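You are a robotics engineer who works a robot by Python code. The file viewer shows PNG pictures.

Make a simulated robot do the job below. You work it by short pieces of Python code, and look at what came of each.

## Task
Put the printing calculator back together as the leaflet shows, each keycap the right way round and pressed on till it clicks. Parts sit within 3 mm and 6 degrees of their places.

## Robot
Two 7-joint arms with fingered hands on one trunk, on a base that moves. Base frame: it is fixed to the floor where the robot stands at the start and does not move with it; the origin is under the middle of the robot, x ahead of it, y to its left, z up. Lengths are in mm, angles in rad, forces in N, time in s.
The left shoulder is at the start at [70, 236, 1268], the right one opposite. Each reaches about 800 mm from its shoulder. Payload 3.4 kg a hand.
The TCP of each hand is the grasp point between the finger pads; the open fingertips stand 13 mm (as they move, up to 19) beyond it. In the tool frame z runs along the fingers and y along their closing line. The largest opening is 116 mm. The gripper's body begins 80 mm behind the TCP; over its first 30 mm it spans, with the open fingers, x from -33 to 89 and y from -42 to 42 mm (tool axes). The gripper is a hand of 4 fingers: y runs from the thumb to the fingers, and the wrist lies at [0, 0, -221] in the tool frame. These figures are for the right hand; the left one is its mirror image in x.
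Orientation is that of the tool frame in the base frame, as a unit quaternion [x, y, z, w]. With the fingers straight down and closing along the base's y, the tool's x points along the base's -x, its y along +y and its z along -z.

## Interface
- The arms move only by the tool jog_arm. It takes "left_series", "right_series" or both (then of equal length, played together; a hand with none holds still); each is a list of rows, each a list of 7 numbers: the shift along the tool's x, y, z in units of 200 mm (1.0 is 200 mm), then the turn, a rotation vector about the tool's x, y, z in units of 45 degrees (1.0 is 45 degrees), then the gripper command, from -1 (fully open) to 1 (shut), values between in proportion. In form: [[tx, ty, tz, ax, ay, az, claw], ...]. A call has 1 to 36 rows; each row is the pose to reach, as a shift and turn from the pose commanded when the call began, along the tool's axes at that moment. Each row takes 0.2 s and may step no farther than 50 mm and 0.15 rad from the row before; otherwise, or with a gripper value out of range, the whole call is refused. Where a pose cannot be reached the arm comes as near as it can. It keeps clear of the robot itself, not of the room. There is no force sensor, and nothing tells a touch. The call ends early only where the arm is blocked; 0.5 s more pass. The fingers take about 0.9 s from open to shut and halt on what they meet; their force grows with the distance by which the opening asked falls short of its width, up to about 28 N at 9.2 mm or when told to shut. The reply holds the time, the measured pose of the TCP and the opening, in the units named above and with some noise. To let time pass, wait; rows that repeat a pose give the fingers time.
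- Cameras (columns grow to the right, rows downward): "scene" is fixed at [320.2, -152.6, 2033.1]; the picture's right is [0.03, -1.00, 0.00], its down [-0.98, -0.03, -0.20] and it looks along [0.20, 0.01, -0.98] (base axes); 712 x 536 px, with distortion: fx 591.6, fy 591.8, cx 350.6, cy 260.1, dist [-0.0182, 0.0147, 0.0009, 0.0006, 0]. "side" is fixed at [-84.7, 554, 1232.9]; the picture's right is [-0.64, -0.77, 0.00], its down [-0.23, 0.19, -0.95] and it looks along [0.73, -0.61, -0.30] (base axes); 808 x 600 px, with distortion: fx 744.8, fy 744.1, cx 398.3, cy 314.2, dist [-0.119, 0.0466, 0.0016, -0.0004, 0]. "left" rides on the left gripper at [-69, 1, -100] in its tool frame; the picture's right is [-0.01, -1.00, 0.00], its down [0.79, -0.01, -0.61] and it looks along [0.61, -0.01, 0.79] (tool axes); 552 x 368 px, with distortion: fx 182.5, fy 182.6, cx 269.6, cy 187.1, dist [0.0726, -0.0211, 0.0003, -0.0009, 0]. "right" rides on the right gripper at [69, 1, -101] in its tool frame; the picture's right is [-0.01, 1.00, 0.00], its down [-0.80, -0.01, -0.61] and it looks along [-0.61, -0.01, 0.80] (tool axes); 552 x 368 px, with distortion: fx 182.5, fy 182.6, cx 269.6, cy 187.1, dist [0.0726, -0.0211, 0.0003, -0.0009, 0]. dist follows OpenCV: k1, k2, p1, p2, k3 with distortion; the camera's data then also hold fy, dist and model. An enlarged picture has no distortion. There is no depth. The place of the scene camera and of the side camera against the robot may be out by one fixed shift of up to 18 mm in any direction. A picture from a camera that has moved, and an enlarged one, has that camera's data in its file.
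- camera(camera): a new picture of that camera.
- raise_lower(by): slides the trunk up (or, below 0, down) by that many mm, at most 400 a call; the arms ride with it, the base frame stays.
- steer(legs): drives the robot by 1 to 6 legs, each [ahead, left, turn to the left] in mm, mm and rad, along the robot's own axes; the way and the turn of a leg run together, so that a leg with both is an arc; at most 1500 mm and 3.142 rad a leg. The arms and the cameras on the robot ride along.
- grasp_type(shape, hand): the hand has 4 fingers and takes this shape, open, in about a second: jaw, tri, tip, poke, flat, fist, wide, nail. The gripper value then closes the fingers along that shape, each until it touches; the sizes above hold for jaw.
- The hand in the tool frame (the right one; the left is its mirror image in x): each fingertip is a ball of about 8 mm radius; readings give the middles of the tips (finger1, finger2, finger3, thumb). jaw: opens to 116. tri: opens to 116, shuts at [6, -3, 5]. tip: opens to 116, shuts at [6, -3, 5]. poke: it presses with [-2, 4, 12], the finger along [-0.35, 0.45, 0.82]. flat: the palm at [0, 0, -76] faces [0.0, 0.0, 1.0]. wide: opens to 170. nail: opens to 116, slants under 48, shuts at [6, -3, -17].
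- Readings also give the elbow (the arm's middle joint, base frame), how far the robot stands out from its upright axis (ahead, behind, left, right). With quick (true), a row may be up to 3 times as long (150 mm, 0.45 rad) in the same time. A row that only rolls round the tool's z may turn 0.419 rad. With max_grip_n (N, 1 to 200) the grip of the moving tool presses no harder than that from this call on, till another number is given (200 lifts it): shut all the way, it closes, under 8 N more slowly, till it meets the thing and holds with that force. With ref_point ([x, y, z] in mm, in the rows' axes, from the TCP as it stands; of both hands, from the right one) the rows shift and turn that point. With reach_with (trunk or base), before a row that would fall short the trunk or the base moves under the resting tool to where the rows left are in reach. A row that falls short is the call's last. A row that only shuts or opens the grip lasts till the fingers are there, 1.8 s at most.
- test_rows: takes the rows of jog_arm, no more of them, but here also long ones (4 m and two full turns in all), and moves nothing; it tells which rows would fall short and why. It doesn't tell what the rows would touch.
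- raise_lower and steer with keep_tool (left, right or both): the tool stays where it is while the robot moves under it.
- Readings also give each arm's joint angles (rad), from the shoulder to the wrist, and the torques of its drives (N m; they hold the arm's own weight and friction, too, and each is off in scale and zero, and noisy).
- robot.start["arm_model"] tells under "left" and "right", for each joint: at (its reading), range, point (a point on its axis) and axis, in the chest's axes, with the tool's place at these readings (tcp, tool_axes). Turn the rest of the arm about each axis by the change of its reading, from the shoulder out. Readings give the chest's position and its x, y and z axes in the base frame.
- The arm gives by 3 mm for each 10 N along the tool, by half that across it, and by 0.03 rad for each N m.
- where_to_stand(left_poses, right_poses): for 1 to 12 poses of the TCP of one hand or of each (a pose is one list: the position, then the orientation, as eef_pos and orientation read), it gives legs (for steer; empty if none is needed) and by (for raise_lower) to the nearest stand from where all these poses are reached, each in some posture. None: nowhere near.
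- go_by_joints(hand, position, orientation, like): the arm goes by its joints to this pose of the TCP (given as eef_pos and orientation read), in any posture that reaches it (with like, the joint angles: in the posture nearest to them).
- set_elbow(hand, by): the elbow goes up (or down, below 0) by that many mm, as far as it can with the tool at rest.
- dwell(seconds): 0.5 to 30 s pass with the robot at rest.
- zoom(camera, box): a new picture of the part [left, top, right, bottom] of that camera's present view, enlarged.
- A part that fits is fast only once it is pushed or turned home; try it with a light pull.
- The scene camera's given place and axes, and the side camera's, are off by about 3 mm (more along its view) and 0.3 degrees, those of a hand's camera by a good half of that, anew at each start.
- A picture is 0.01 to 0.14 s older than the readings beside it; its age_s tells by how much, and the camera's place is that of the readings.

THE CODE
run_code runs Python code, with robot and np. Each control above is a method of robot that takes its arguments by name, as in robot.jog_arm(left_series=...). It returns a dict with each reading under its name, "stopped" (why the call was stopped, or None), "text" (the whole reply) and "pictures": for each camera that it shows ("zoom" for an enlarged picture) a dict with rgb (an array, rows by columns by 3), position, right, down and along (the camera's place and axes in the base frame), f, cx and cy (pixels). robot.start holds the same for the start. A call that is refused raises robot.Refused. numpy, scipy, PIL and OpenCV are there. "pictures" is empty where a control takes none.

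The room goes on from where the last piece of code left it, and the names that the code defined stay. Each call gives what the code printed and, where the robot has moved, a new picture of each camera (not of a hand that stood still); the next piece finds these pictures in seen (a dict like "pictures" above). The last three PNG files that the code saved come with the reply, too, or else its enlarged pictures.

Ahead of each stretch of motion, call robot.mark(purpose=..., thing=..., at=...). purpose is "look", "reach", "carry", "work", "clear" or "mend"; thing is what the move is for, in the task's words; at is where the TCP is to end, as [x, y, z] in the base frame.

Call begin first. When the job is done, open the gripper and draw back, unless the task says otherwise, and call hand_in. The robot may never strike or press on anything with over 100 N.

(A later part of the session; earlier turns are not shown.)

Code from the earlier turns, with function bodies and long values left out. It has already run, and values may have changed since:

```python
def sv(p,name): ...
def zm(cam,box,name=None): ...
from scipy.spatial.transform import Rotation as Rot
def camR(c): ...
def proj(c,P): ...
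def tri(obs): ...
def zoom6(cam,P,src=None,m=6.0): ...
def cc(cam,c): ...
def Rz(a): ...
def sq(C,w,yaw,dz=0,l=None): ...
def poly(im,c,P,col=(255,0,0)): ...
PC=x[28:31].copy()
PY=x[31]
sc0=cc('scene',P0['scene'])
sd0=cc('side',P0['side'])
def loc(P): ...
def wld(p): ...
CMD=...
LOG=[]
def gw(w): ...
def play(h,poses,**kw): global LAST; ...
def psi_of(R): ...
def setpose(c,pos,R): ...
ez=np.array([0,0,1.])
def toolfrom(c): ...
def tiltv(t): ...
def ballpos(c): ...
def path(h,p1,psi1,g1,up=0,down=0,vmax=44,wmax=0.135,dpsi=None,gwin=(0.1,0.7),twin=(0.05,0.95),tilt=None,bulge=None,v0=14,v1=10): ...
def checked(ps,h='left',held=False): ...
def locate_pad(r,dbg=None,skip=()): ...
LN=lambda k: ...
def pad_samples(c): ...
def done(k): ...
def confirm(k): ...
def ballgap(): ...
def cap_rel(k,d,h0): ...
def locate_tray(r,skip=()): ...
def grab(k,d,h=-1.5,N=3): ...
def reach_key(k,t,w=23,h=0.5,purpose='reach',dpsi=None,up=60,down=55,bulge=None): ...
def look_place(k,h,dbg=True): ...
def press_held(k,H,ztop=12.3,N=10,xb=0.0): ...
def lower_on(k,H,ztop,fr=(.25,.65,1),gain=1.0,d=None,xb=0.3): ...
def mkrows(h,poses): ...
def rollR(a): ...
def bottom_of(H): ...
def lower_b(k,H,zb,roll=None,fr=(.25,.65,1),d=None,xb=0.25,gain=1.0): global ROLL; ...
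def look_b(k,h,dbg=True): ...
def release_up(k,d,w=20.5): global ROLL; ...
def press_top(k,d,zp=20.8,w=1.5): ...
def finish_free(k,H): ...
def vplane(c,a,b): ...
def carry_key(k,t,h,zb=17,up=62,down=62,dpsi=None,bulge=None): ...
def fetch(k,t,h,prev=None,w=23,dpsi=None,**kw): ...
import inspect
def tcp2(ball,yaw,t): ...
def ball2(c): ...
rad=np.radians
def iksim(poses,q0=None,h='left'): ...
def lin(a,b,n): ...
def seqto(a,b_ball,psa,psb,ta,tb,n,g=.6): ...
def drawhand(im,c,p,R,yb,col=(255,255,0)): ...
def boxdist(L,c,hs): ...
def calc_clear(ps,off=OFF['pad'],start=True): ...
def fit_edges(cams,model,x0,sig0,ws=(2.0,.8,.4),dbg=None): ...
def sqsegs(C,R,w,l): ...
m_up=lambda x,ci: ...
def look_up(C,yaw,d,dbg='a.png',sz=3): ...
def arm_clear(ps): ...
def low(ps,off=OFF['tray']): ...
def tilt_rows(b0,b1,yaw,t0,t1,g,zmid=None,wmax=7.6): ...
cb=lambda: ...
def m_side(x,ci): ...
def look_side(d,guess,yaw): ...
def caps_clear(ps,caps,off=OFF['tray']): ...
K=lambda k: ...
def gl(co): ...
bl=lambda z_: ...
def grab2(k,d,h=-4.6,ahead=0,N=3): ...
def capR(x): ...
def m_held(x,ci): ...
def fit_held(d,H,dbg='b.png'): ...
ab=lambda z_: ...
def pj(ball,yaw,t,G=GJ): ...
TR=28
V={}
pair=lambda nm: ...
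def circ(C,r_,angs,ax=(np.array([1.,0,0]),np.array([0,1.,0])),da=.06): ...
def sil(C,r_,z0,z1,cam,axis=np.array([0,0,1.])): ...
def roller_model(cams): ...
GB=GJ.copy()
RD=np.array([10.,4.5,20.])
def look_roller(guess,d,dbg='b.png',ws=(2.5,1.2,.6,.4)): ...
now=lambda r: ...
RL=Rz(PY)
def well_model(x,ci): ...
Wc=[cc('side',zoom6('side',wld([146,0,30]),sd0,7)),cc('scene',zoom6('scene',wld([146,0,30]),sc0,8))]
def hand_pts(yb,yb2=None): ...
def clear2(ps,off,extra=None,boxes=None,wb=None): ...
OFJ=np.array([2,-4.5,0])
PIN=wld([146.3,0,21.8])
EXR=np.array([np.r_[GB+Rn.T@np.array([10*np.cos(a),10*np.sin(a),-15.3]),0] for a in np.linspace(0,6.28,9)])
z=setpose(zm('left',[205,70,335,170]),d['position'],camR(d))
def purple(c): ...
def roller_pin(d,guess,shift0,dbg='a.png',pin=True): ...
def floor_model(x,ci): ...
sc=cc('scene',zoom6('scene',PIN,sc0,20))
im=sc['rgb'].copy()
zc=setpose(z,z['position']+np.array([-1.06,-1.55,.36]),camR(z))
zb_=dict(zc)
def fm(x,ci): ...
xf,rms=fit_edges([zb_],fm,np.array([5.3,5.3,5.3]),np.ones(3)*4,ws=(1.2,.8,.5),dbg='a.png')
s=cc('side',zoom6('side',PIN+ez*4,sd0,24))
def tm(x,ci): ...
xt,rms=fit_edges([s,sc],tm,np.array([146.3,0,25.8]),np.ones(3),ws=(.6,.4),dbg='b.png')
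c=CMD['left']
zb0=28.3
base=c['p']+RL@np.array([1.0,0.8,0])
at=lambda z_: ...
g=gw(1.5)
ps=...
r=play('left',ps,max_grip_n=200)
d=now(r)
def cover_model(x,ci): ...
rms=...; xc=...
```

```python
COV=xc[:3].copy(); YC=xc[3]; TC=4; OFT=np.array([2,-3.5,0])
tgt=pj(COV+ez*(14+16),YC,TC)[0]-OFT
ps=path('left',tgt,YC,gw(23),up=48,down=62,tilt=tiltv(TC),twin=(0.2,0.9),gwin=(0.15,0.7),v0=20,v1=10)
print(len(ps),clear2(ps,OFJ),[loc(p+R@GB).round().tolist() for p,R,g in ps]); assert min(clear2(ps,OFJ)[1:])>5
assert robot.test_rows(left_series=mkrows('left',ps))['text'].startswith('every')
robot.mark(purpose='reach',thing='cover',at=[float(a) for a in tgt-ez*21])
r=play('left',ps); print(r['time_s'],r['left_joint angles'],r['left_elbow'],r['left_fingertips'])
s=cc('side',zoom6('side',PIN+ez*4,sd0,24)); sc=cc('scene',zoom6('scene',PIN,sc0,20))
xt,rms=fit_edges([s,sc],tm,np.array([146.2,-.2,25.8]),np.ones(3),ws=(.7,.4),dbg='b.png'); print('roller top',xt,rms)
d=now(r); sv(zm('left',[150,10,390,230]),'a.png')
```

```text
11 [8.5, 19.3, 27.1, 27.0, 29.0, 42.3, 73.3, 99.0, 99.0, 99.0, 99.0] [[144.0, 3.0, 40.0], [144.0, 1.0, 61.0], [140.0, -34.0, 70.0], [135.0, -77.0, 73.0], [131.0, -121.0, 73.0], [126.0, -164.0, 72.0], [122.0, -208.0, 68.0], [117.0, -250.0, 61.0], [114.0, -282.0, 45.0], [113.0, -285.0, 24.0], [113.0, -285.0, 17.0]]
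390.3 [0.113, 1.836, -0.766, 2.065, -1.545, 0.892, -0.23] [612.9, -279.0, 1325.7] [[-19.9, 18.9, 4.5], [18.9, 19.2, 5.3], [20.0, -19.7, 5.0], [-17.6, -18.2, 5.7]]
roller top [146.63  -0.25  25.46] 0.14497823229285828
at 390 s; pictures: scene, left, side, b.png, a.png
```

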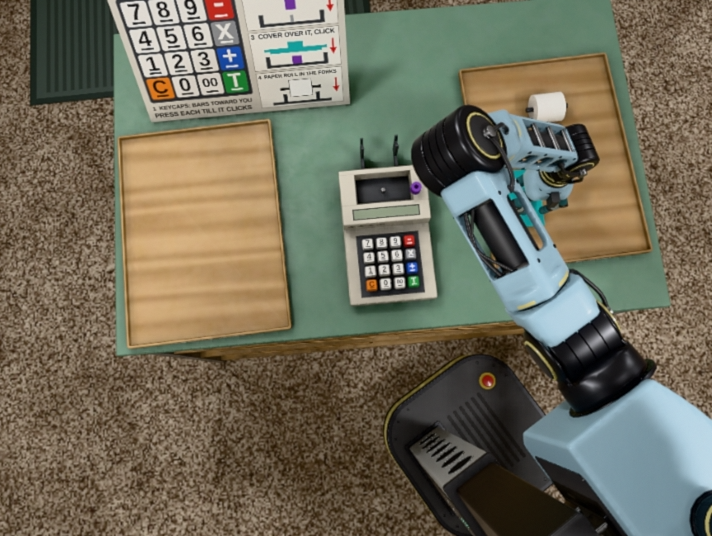

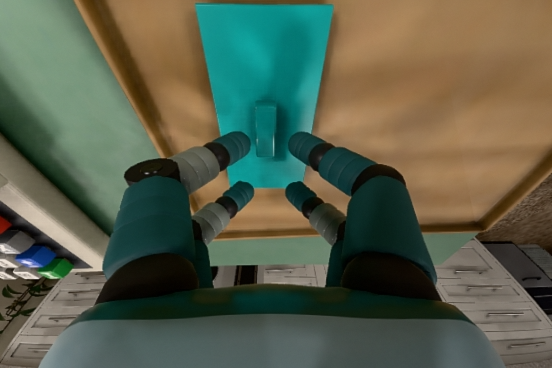

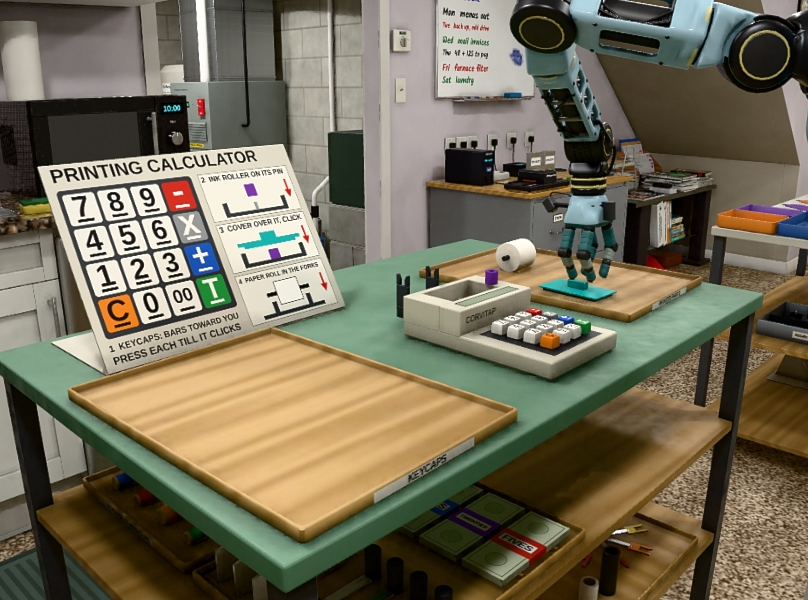

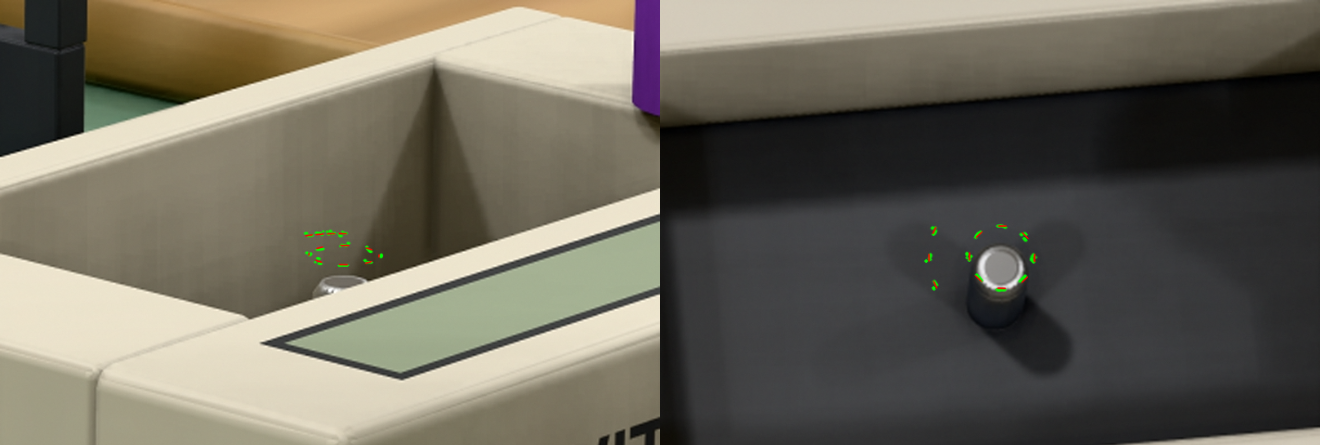

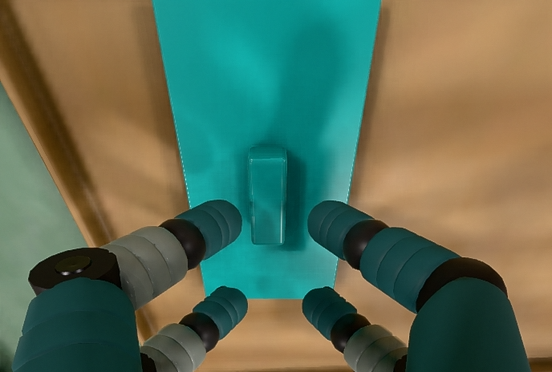

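```python
g0=wld([146,-68,55.3]); cs_=[cc('side',zoom6('side',g0-ez*10,sd0,16)),cc('scene',zoom6('scene',g0-ez*10,sc0,16))]
cent=[]
for c_ in cs_:
    a=c_['rgb'].astype(float); m_=((a[...,0]+a[...,2])/2-a[...,1])>35; yy,xx=np.nonzero(m_); cent.append((c_,[xx.mean(),yy.mean()]))
P,e=tri(cent); print(loc(P),e)
xr2,rms=fit_edges(cs_,roller_model(cs_),np.r_[P[:2],PC[2]+55.3,RD],np.array([3,3,2,.01,.01,.01]),ws=(2,1,.6),dbg='a.png'); print(loc(xr2[:3]),rms)
print(LOG[-2][2]['text'][:400])
```

```text
[135.39 -61.25  45.92] [0.07, 0.07]
[135.22 -61.1   56.  ] 0.0493625926743382
time_s: 387.7
left_eef_pos: [687.1, -207.1, 934.5]
left_orientation: [-0.057, 0.969, -0.012, -0.241]
left_width: 0.0
left_shape: jaw
left_fingertips: [[-18.4, 8.4, 5.0], [18.9, 6.4, 3.3], [18.3, -2.8, 3.8], [-17.7, -9.1, 3.6]]
left_joint angles: [0.482, 1.984, -1.621, 1.374, -0.691, 1.211, -1.567]
left_joint torques: [-0.04, 5.92, 4.32, -1.35, 0.33, -0.08, -0.04]
left_elbow: [574.2, -241.4, 1342.6
at 390 s; pictures: a.png
```

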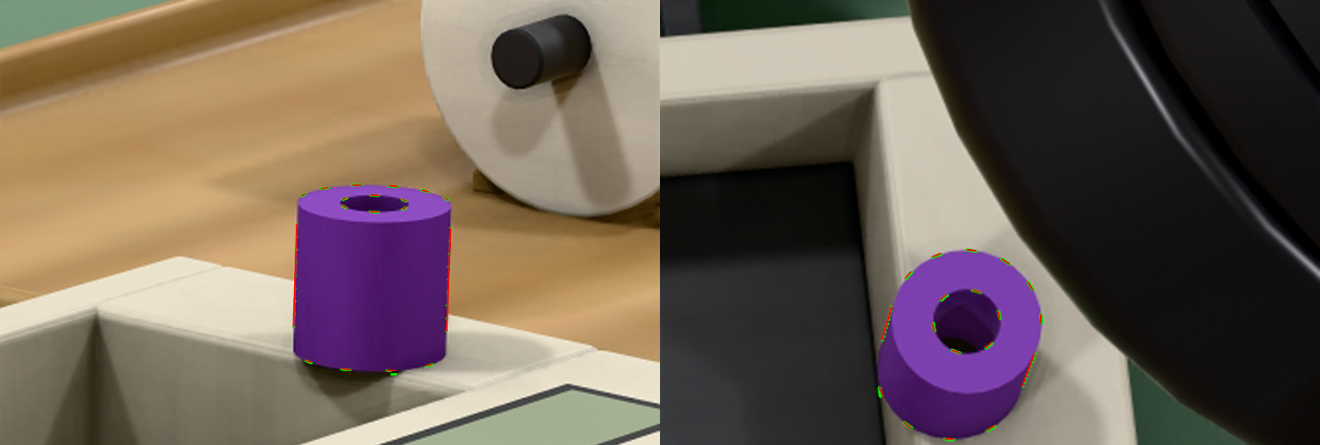

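```python
cm=[l_[1] for l_ in LOG if abs(l_[1]['p'][2]-939.75)<.3 and l_[1]['p'][0]>680][-1]
OFW=PIN+RL@np.array([-.6,-.4,17])-(cm['p']+cm['R']@GB); print(OFW)
RT2=xr2[:3]; tgt=pj(RT2+ez*15,PY,TR)[0]-OFW
ps=path('left',tgt,PY,gw(29),up=75,down=26,tilt=tiltv(TR),twin=(0.1,0.85),gwin=(0.1,0.6),v0=14,v1=8)
RB=[(loc(RT2)-[0,0,10],[10,10,10])]
print(len(ps),clear2(ps,OFW),clear2(ps,OFW,boxes=RB)); assert min(clear2(ps,OFW))>10 and min(clear2(ps,OFW,boxes=RB))>6
assert robot.test_rows(left_series=mkrows('left',ps))['text'].startswith('every')
robot.mark(purpose='mend',thing='ink roller (came off its pin)',at=[float(a) for a in tgt-ez*20])
r=play('left',ps,max_grip_n=3); d=now(r); print(r['time_s'],r['left_fingertips']); xh=look_roller(RT2+[0,1.3,0],d)
```

```text
[ 2.79 -2.41 -0.84]
10 [99.0, 99.0, 99.0, 99.0, 87.8, 59.1, 45.8, 44.4, 34.0, 27.2] [99.0, 99.0, 99.0, 99.0, 86.1, 55.8, 28.4, 23.6, 16.6, 11.0]
392.8 [[-18.9, 22.6, 5.4], [19.0, 22.5, 5.0], [19.5, -21.8, 5.2], [-18.0, -21.9, 4.7]]
roller top [ 698.34 -265.79  942.04] rms 0.053 rel ball [ -0.24   1.99 -15.57]
at 393 s; pictures: scene, left, side, b.png
```

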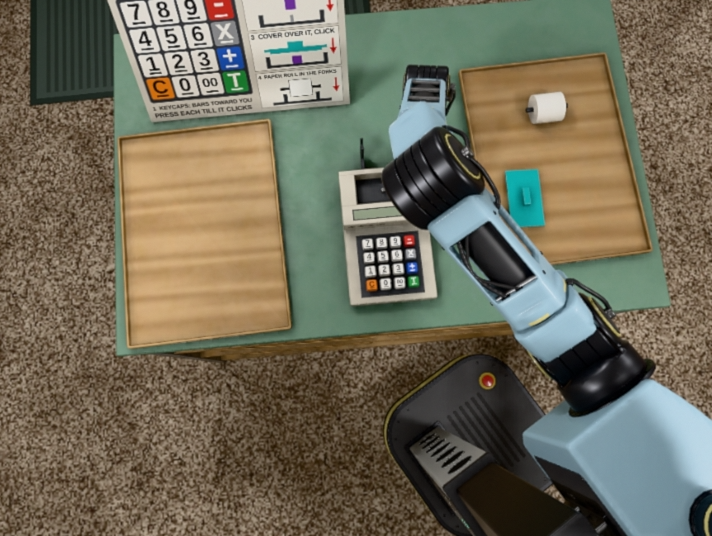

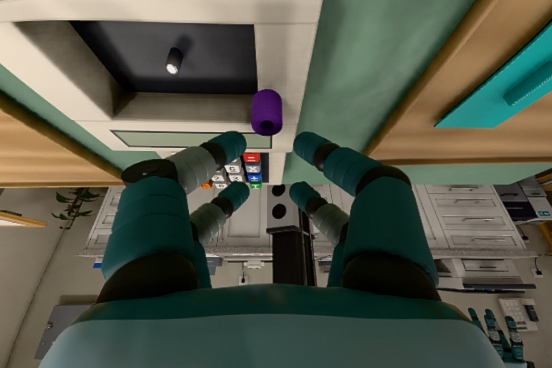

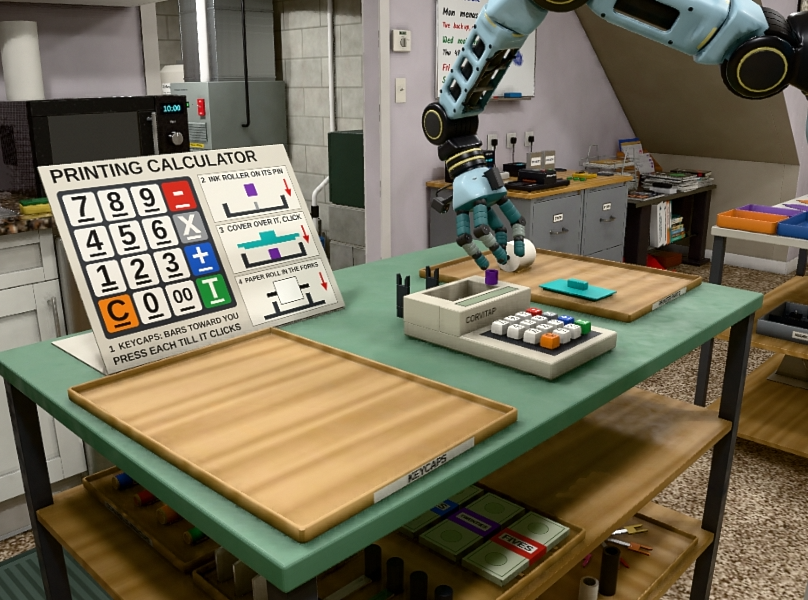

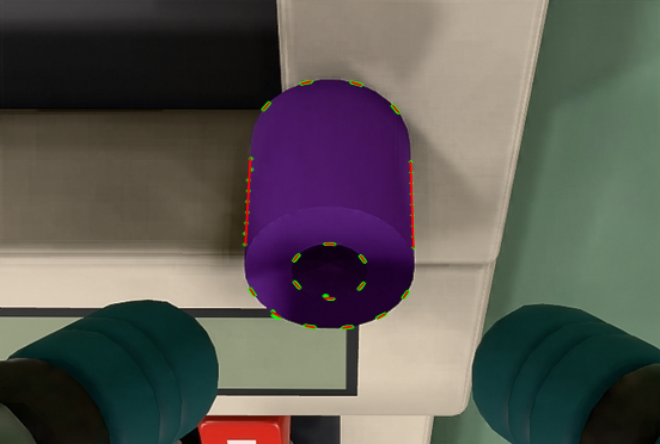

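```python
c=CMD['left']; dl=xh-ez*5.8-ballpos(d)
r=play('left',[(c['p']+dl*[1,1,f_],c['R'],c['g']) for f_ in(.12,.5,.88,1)]); d=now(r); xh=look_roller(xh,d,None)
e=(xh-ez*5.5-ballpos(d))@RL; assert np.abs(e).max()<3
e=np.where(np.abs(e)>[.6,.8,1.2],e,0); c=CMD['left']; p1=c['p']+RL@e
r=play('left',([(p1,c['R'],c['g'])] if np.any(e) else [])+[(p1,c['R'],1.0)],max_grip_n=3); print(e,r['time_s'],r['left_fingertips'])
d=now(r); xh=look_roller(xh,d); T=np.array(r['left_fingertips']); rel=(xh-ballpos(d))@RL; assert 30<T[0,1]-T[3,1]<38 and abs(rel[0])<1.5 and rel[2]>3.5
tgt=CMD['left']['p']+(PIN+ez*(20+11)-RT2)
ps=path('left',tgt,PY,1.0,up=12,down=24,tilt=tiltv(TR),v0=5,v1=6,vmax=22,bulge=0)
print(len(ps),clear2(ps,OFW,EXR,wb=(17,8)),[loc(p+R@GB+OFW).round().tolist() for p,R,g in ps])
```

```text
roller top [ 698.01 -267.41  943.93] rms 0.026 rel ball [ 0.68 -0.99  6.18]
[ 0.68 -0.99  0.  ] 395.3 [[-19.3, 18.1, 5.2], [19.4, 8.4, 4.5], [18.9, -6.6, 4.8], [-18.4, -14.5, 4.5]]
roller top [ 697.31 -264.64  943.71] rms 0.072 rel ball [-0.29  1.2   6.05]
7 [0.0, 4.6, 10.5, 19.2, 22.7, 20.3, 20.3] [[136.0, -60.0, 53.0], [137.0, -53.0, 60.0], [140.0, -36.0, 63.0], [143.0, -18.0, 65.0], [146.0, -2.0, 61.0], [147.0, 1.0, 50.0], [147.0, 1.0, 46.0]]
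at 395 s; pictures: scene, left, side, b.png
```

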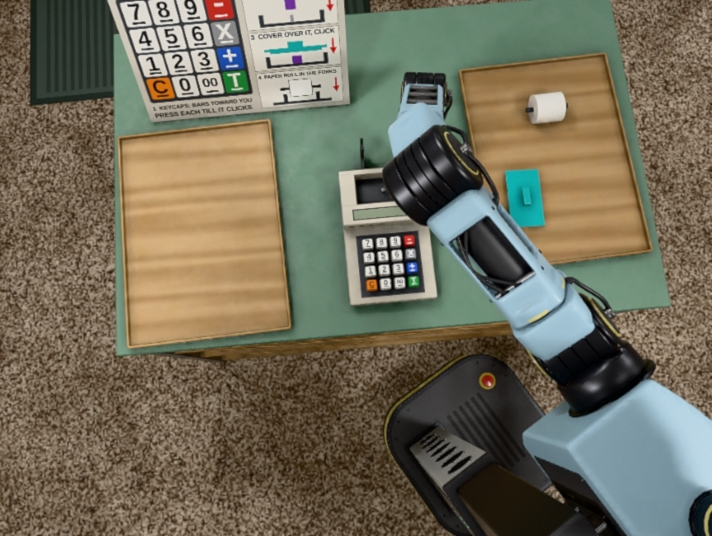

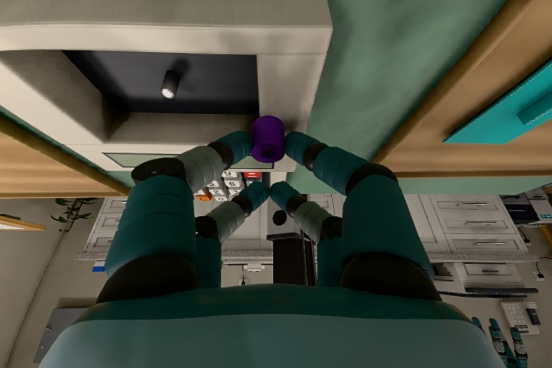

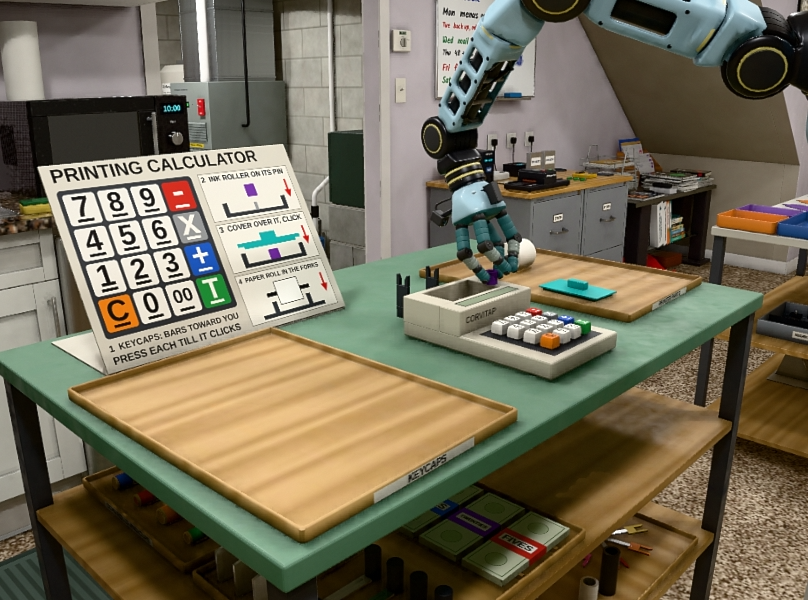

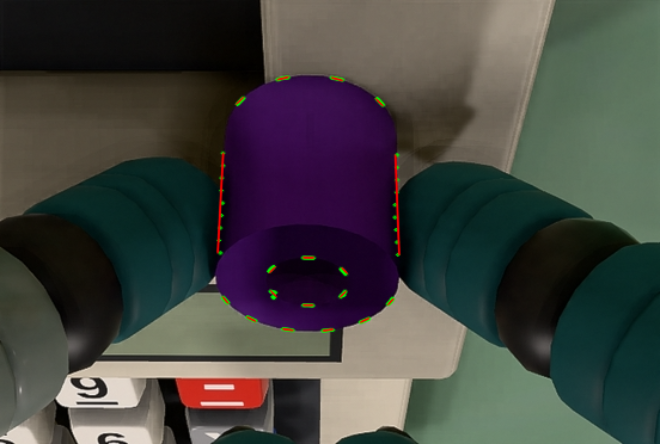

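```python
tgt=tgt+RL@np.array([0,-1.5,3])
ps=path('left',tgt,PY,1.0,up=12,down=21,tilt=tiltv(TR),v0=6,v1=5,vmax=22,bulge=0)
robot.mark(purpose='mend',thing='ink roller: back onto its pin',at=[float(a) for a in tgt-ez*22])
r=play('left',ps); d=now(r); print(r['left_fingertips']); xh=look_roller(ballpos(d)+RL@rel,d,None)
xp=roller_pin(d,xh+np.array([0,-1.2,0]),np.array([0,-1.2,0]))
```

```text
[[-19.2, 17.6, 5.0], [18.9, 7.4, 4.5], [19.2, -6.0, 3.8], [-18.3, -13.7, 5.2]]
roller top [ 700.17 -203.76  943.69] rms 0.074 rel ball [-0.09  1.5   6.23]
roller bottom rel pin top [-0.81  0.67 15.01] hand shift [ 1.14 -1.58 -0.46] pin r 3.95 rms 0.090
at 397 s; pictures: scene, left, side, a.png
```

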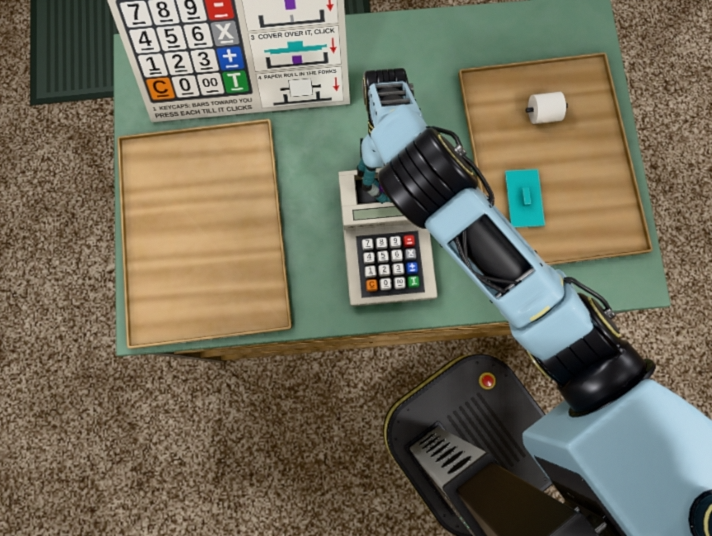

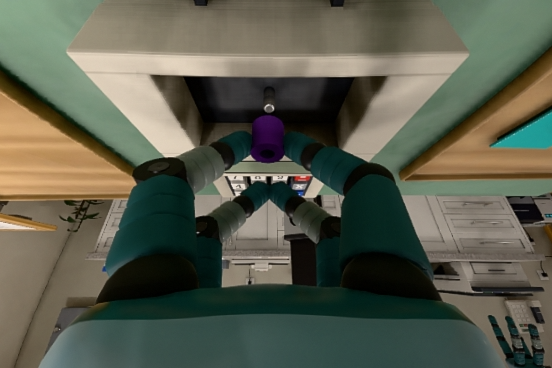

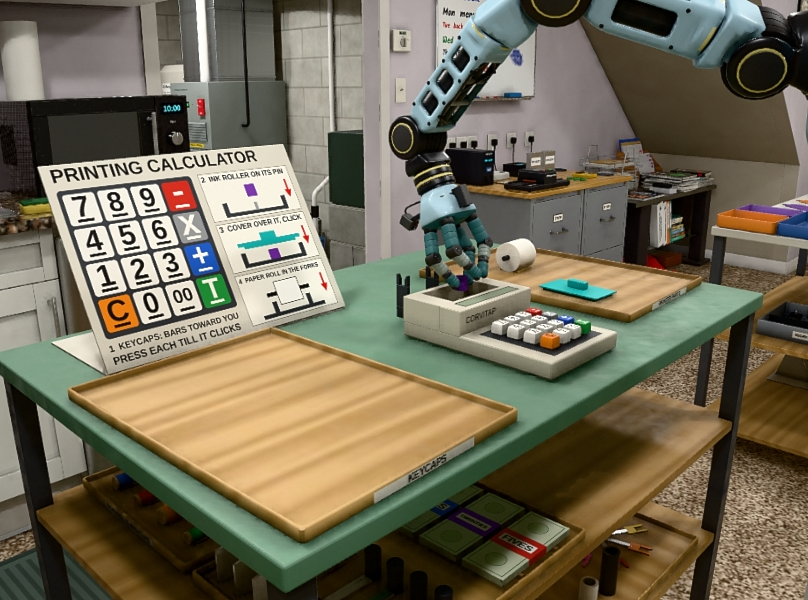

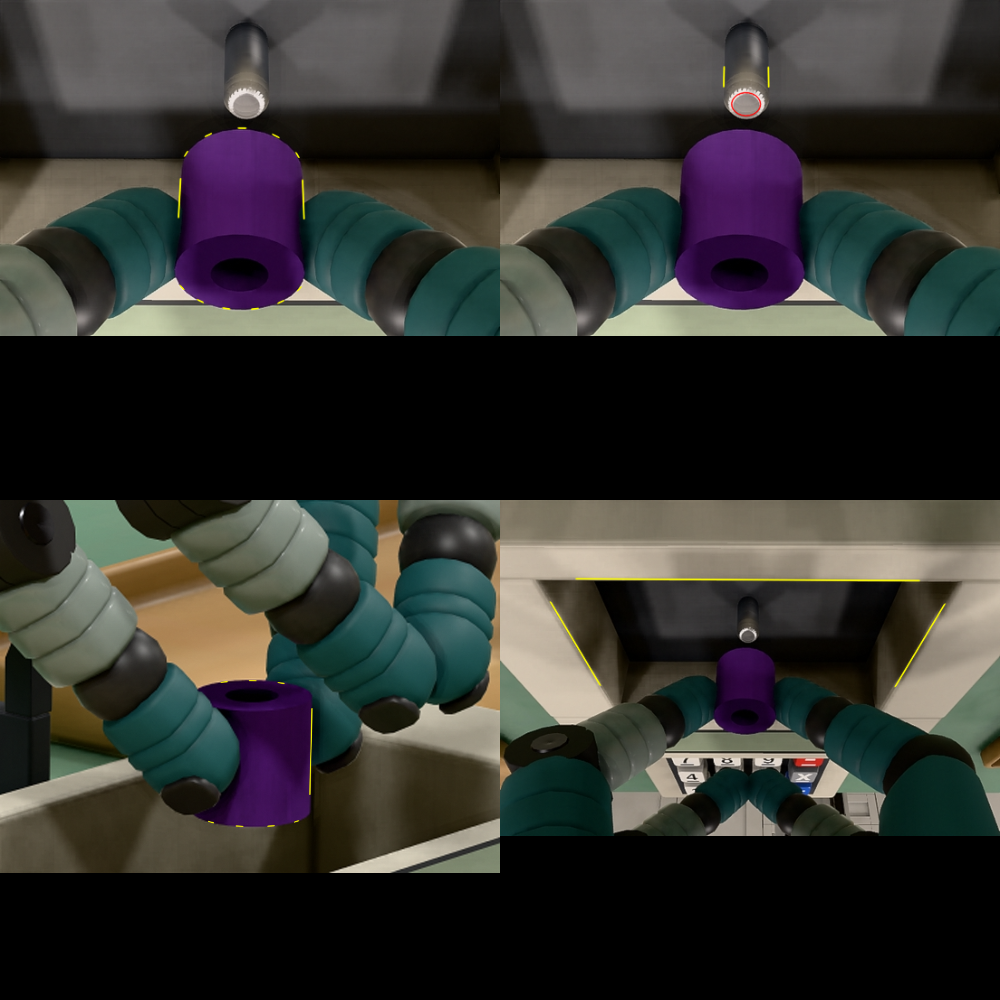

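```python
c=CMD['left']; dl=PIN+ez*22.3-xp[:3]
r=play('left',[(c['p']+dl*[1,1,f_],c['R'],1.0) for f_ in(.25,.65,1)]); d=now(r)
xp=roller_pin(d,xp[:3]+dl,xp[3:6],pin=False); e=PIN+ez*20-xp[:3]; assert np.abs(e[:2]).max()<1.6
c=CMD['left']; sh=e*[.8,.8,0]+RL@np.array([.3,.3,0]); dz=loc(xp[:3])[2]-6.2-28.6
r=play('left',[(c['p']+sh-ez*dz*f_,c['R'],1.0) for f_ in(.1,.4,.75,1)]); d=now(r); print(dz,r['left_eef_pos'],CMD['left']['p'],r['left_fingertips'])
sv(zm('left',[225,80,315,170]),'b.png'); sv(zoom6('side',PIN+ez*15,sd0,14),'a.png')
```

```text
roller bottom rel pin top [ 0.04 -0.82  2.15] hand shift [ 1.02 -1.18 -0.7 ] pin r 4.00 rms 0.082
9.152366635117296 [687.7, -207.1, 930.1] [ 687.24 -205.17  928.51] [[-19.2, 17.6, 5.0], [18.9, 7.4, 4.5], [19.2, -6.0, 3.8], [-18.3, -13.7, 5.2]]
at 399 s; pictures: scene, left, side, b.png, a.png
```

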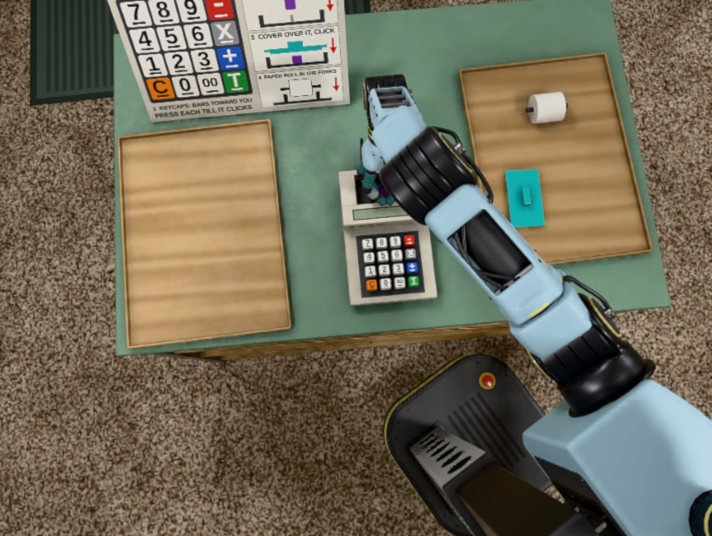

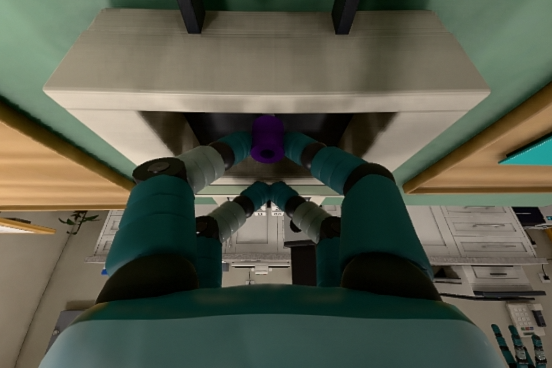

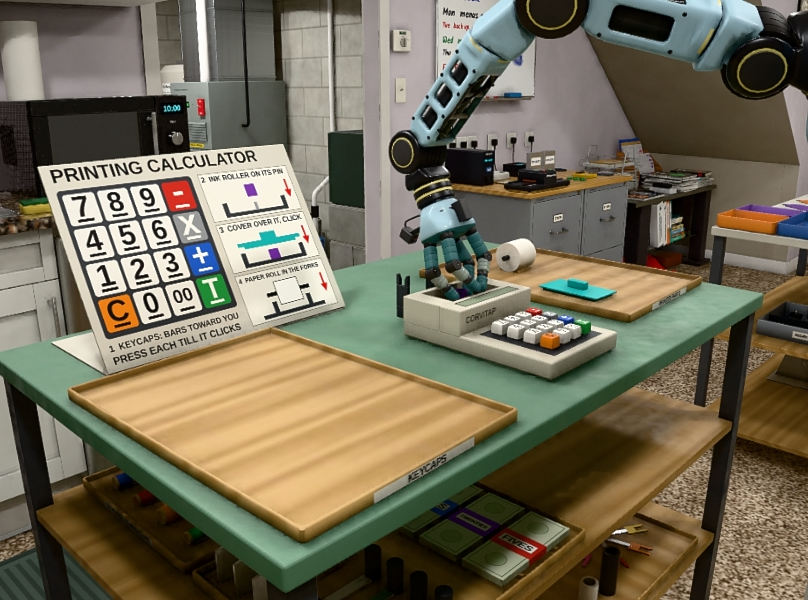

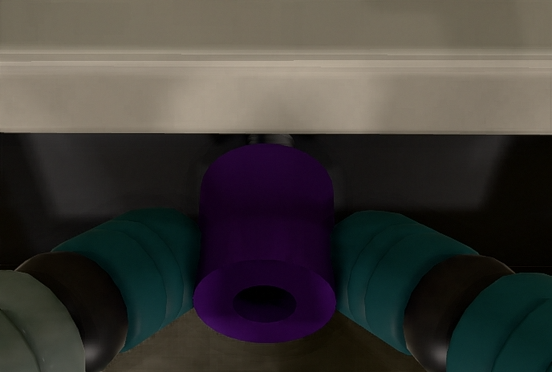

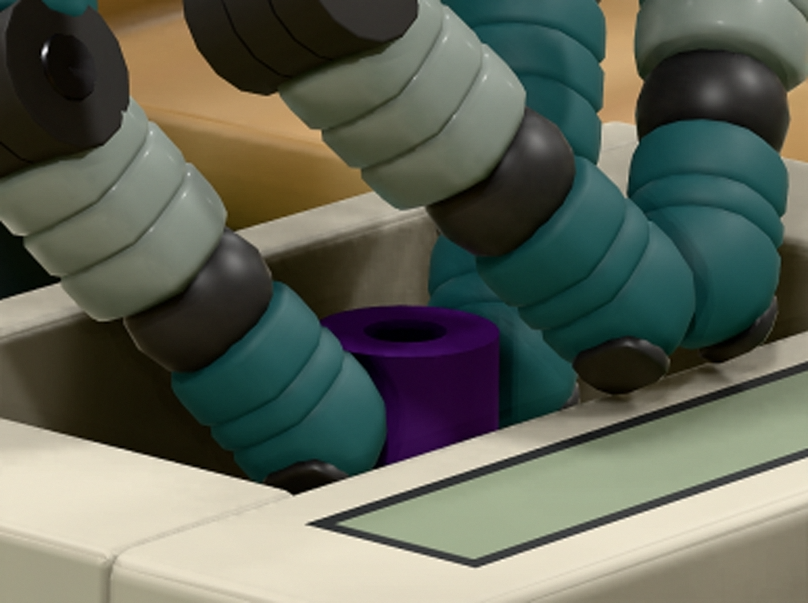

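```python
c=CMD['left']; robot.mark(purpose='clear',thing='ink roller',at=[float(a) for a in c['p']+ez*30])
r=play('left',[(c['p'],c['R'],gw(30))]); print(r['left_fingertips'])
s=cc('side',zoom6('side',PIN+ez*4,sd0,24)); sc=cc('scene',zoom6('scene',PIN,sc0,20))
xt,rms=fit_edges([s,sc],tm,np.array([146.2,-.2,25.9]),np.ones(3),ws=(.7,.4),dbg='c.png'); print('roller top',xt,rms); assert rms<.1 and abs(xt[2]-25.9)<.5
tgt=pj(COV+ez*(14+15),YC,TC)[0]-OFT+Rz(YC)@np.array([0,2.5,0])
ps=path('left',tgt,YC,gw(23),up=52,down=62,tilt=tiltv(TC),twin=(0.22,0.9),gwin=(0.4,0.8),v0=24,v1=10)
print(len(ps),clear2(ps,OFW)); assert min(clear2(ps,OFW)[1:])>5
assert robot.test_rows(left_series=mkrows('left',ps))['text'].startswith('every')
robot.mark(purpose='reach',thing='cover',at=[float(a) for a in tgt-ez*20])
r=play('left',ps); print(r['time_s'],r['left_fingertips'])
s=cc('side',zoom6('side',PIN+ez*4,sd0,24)); sc=cc('scene',zoom6('scene',PIN,sc0,20))
xt,rms=fit_edges([s,sc],tm,np.array([146.2,-.2,25.9]),np.ones(3),ws=(.7,.4),dbg='b.png'); print('roller top',xt,rms)
d=now(r)
def teal(c):
    a=c['rgb'].astype(float); v=((a[...,1]+a[...,2])/2-a[...,0])/(a.sum(2)/3+25); o=dict(c); o['rgb']=np.repeat(np.clip(v*110+90,0,255).astype(np.uint8)[...,None],3,2); return o
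def cover_hand(d,C,yaw,dbg='a.png',ws=(3,1.5,.7,.4),free=False):
    z=setpose(zm('left',[130,0,410,200]),d['position'],camR(d))
    def m(x,ci):
        R=Rz(x[3])@Rot.from_rotvec([x[4],x[5],0]).as_matrix(); P=lambda *a:x[:3]+R@np.array(a,float); L,W=59.75,33.6
        return [(P(a,s_*W,-.3),P(a+20,s_*W,-.3)) for s_ in(1,-1) for a in(8,32)]+[(P(-L,-8,-.3),P(-L,8,-.3))]+([(P(L+.2,-28,-.5),P(L+.2,28,-.5))] if proj(z,P(L,0,0))[0,1]>12 else [])
    sg=.03 if free else .002
    x,rms=fit_edges([teal(z)],m,np.r_[C,yaw,0,0],np.array([4,4,4,.05,sg,sg]),ws=ws)
    im=z['rgb'].copy()
    for q_ in m(x,0): poly(im,z,np.array(q_))
    poly(im,z,sq(x[:3],12,x[3],14,34),(255,255,0)); sv(im,dbg); y_=psi_of(toolfrom(d)[1])
    print('cover top',x[:3],'rel ball',(x[:3]-ballpos(d))@Rz(y_),'yaw rel hand %.2f'%np.degrees(x[3]-y_),'roll,pitch',np.degrees(x[4:6]).round(1),'rms %.3f'%rms); return x
xk=cover_hand(d,COV+[0,1.5,0],YC)
```

```text
[[-18.8, 24.0, 4.7], [19.2, 28.4, 4.1], [18.8, -29.1, 3.8], [-17.9, -22.5, 5.7]]
roller top [146.42  -0.06  25.94] 0.06446627782244503
11 [3.4, 14.4, 22.7, 25.5, 27.5, 35.1, 67.7, 99.0, 99.0, 99.0, 99.0]
402.6 [[-18.6, 18.8, 5.4], [18.2, 19.9, 5.2], [18.4, -20.1, 4.9], [-17.5, -19.4, 5.2]]
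roller top [146.39  -0.01  25.97] 0.02907243890638395
cover top [ 705.45 -494.03  875.69] rel ball [  1.49   0.11 -28.67] yaw rel hand -0.14 roll,pitch [-0.  0.] rms 0.048
at 403 s; pictures: scene, left, side, c.png, b.png, a.png
```

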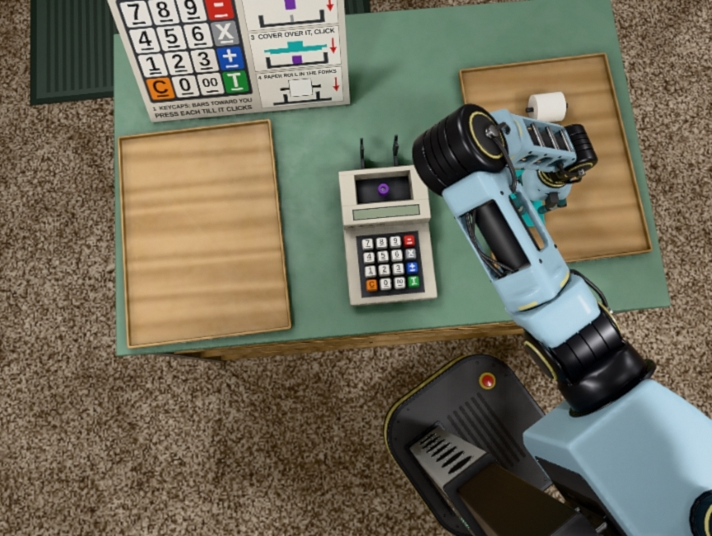

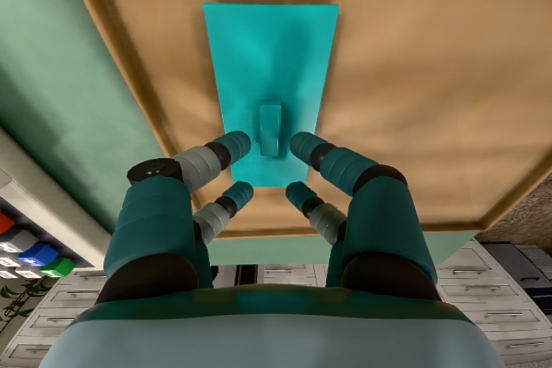

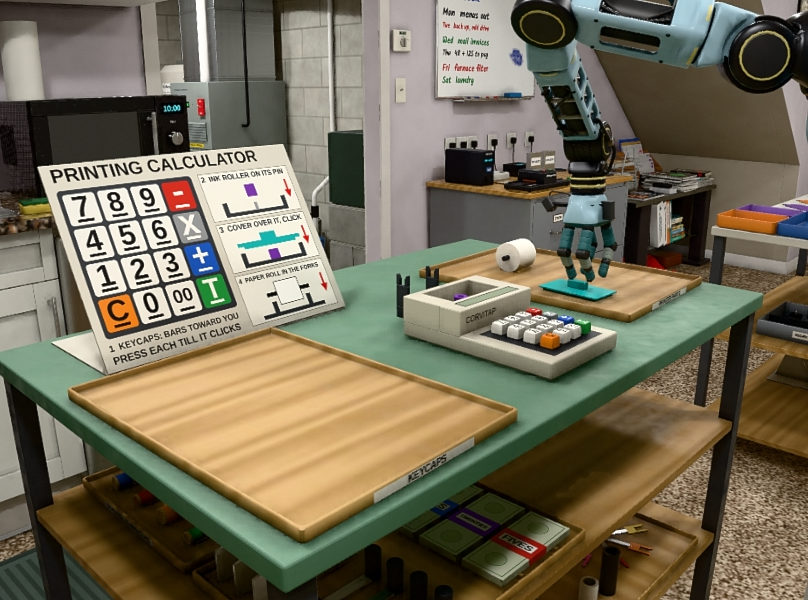

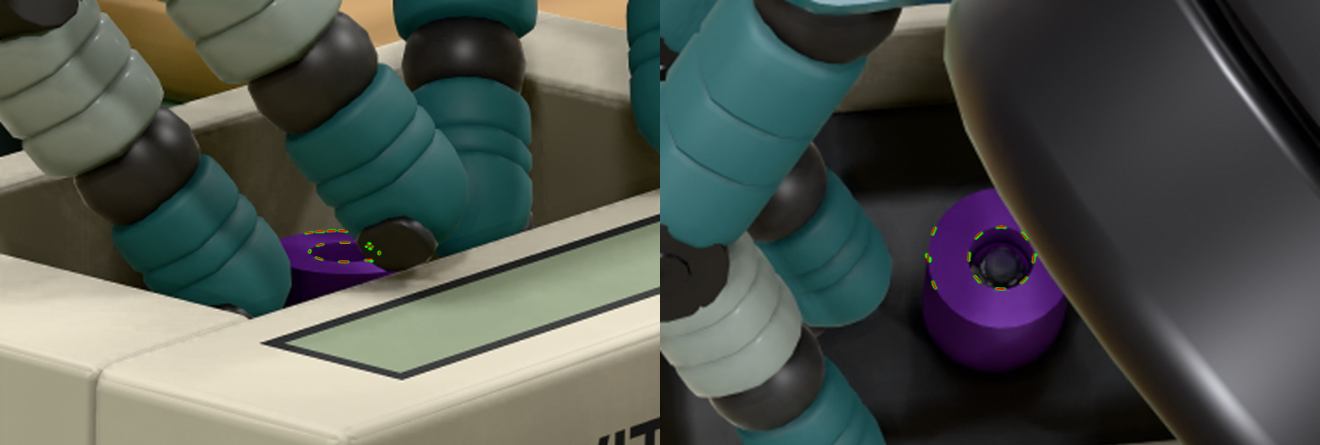

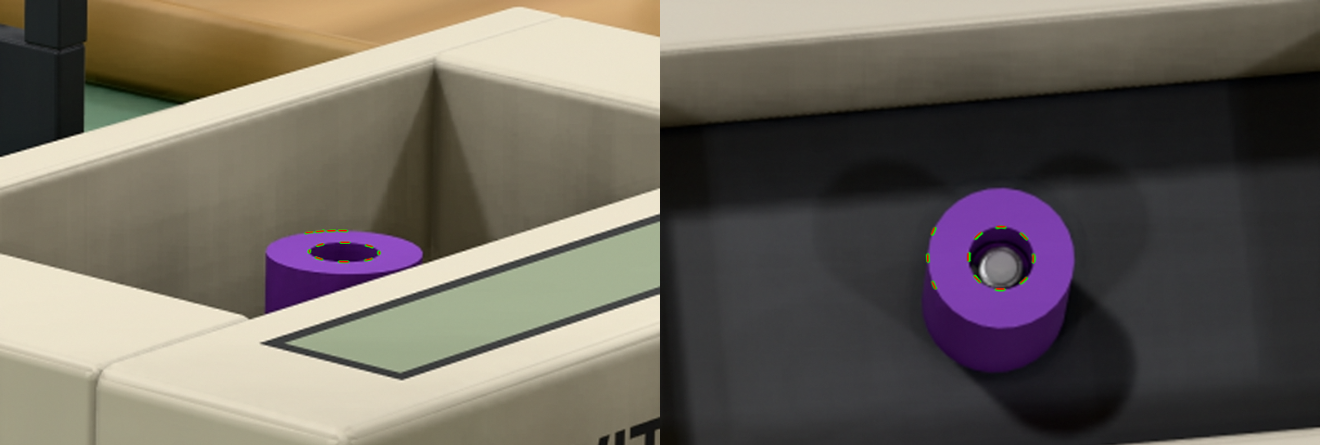

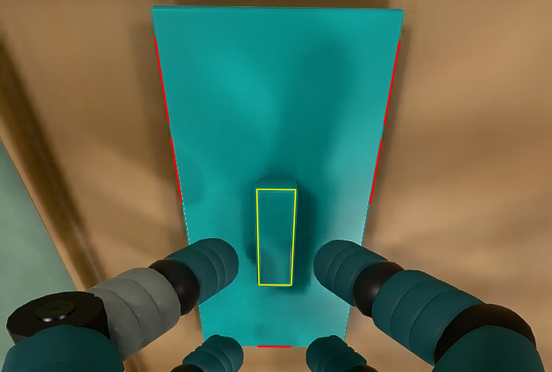

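```python
exec(inspect.getsource(cover_hand).replace('L,W=59.75,33.6','L,W=59.9,33.9'),globals())
xk=cover_hand(d,xk[:3],xk[3],ws=(1,.5))
c=CMD['left']; dl=xk[:3]+ez*9.8-ballpos(d)
r=play('left',[(c['p']+dl*[1,1,f_],c['R'],c['g']) for f_ in(.12,.5,.88,1)]); d=now(r); xk=cover_hand(d,xk[:3],xk[3])
sv(zoom6('side',COV+ez*12,sd0,14),'b.png')
```

```text
cover top [ 704.61 -494.1   874.55] rel ball [  0.65   0.11 -29.81] yaw rel hand -0.14 roll,pitch [-0.  0.] rms 0.045
cover top [ 704.66 -494.69  874.85] rel ball [  1.72  -0.76 -10.04] yaw rel hand -0.18 roll,pitch [-0.   0.1] rms 0.041
at 404 s; pictures: scene, left, side, a.png, b.png
```

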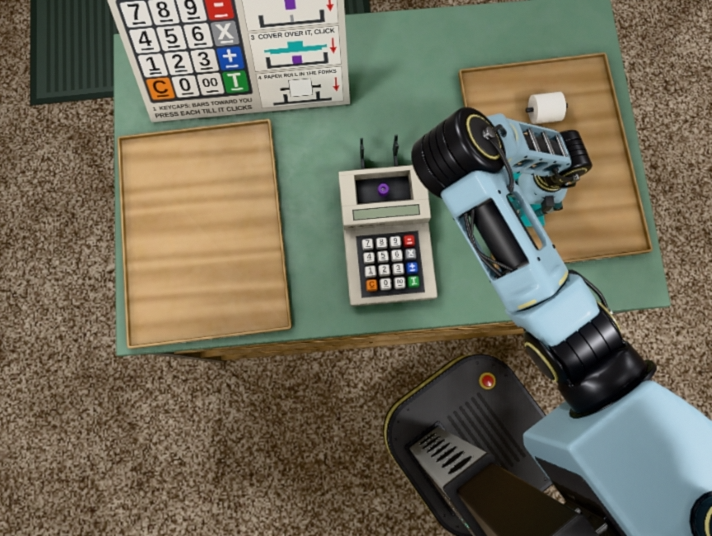

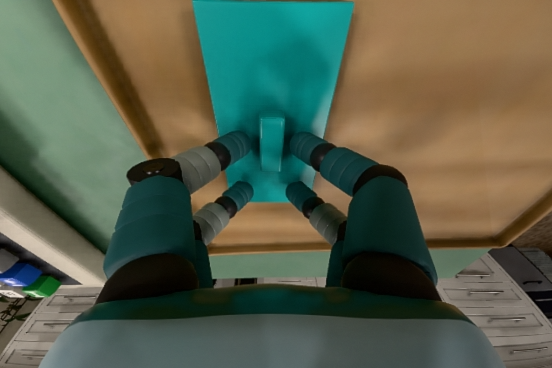

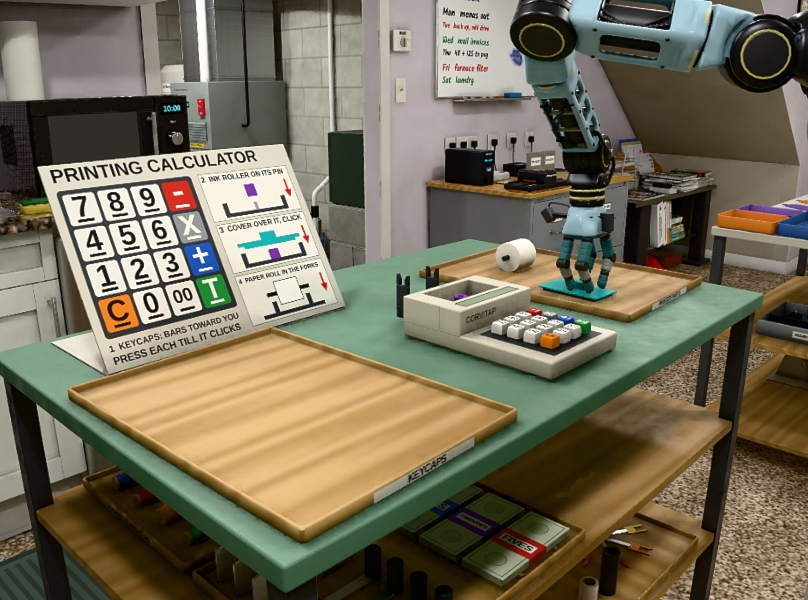

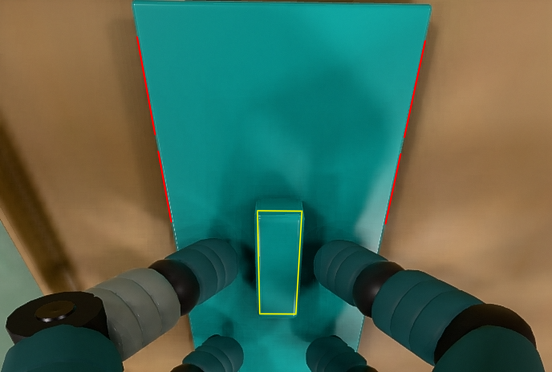

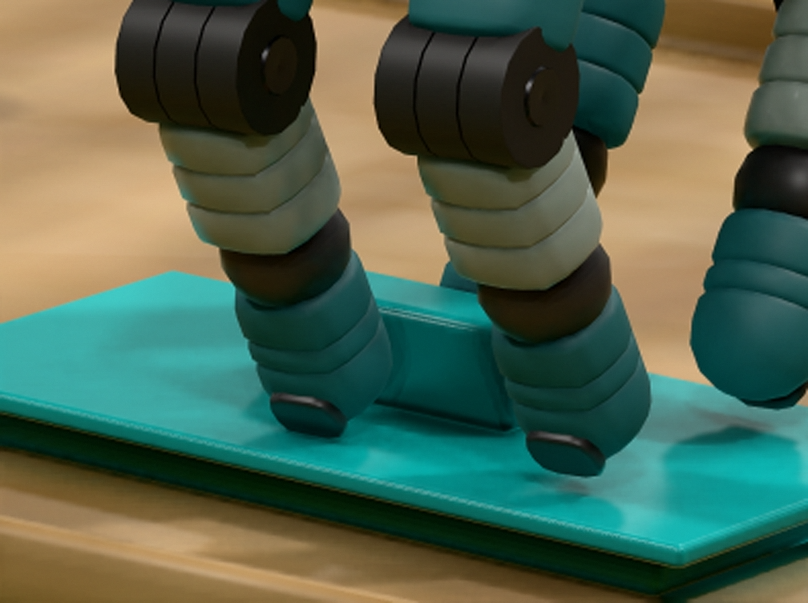

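```python
c=CMD['left']; p1=c['p']+Rz(YC)@np.array([1.3,-.7,-.8])
r=play('left',[(p1,c['R'],c['g']),(p1,c['R'],1.0)],max_grip_n=8); T=np.array(r['left_fingertips']); print(T.tolist()); assert 20<T[0,1]-T[3,1]<30
SEAT=wld([146.35,-.05,38.9])
robot.mark(purpose='carry',thing='cover',at=[float(a) for a in pj(SEAT+ez*9.3,PY+np.pi/2,TC)[0]])
r=play('left',[(p1+ez*z_,c['R'],1.0) for z_ in(3,10,18)]); print(r['left_fingertips']); d=now(r); xk=cover_hand(d,xk[:3]+ez*18,xk[3],free=True)
sv(zoom6('side',COV+ez*20,sd0,8),'b.png')
```

```text
[[-19.0, 14.1, 4.5], [19.0, 9.6, 4.5], [19.0, -10.2, 4.9], [-18.4, -13.7, 5.4]]
[[-19.4, 11.7, 4.4], [19.1, 5.6, 2.7], [19.8, -6.6, 4.0], [-17.9, -13.9, 3.6]]
cover top [ 704.62 -494.62  891.39] rel ball [ 1.38 -0.9  -9.17] yaw rel hand -0.18 roll,pitch [0.  1.3] rms 0.026
at 406 s; pictures: scene, left, side, a.png, b.png
```

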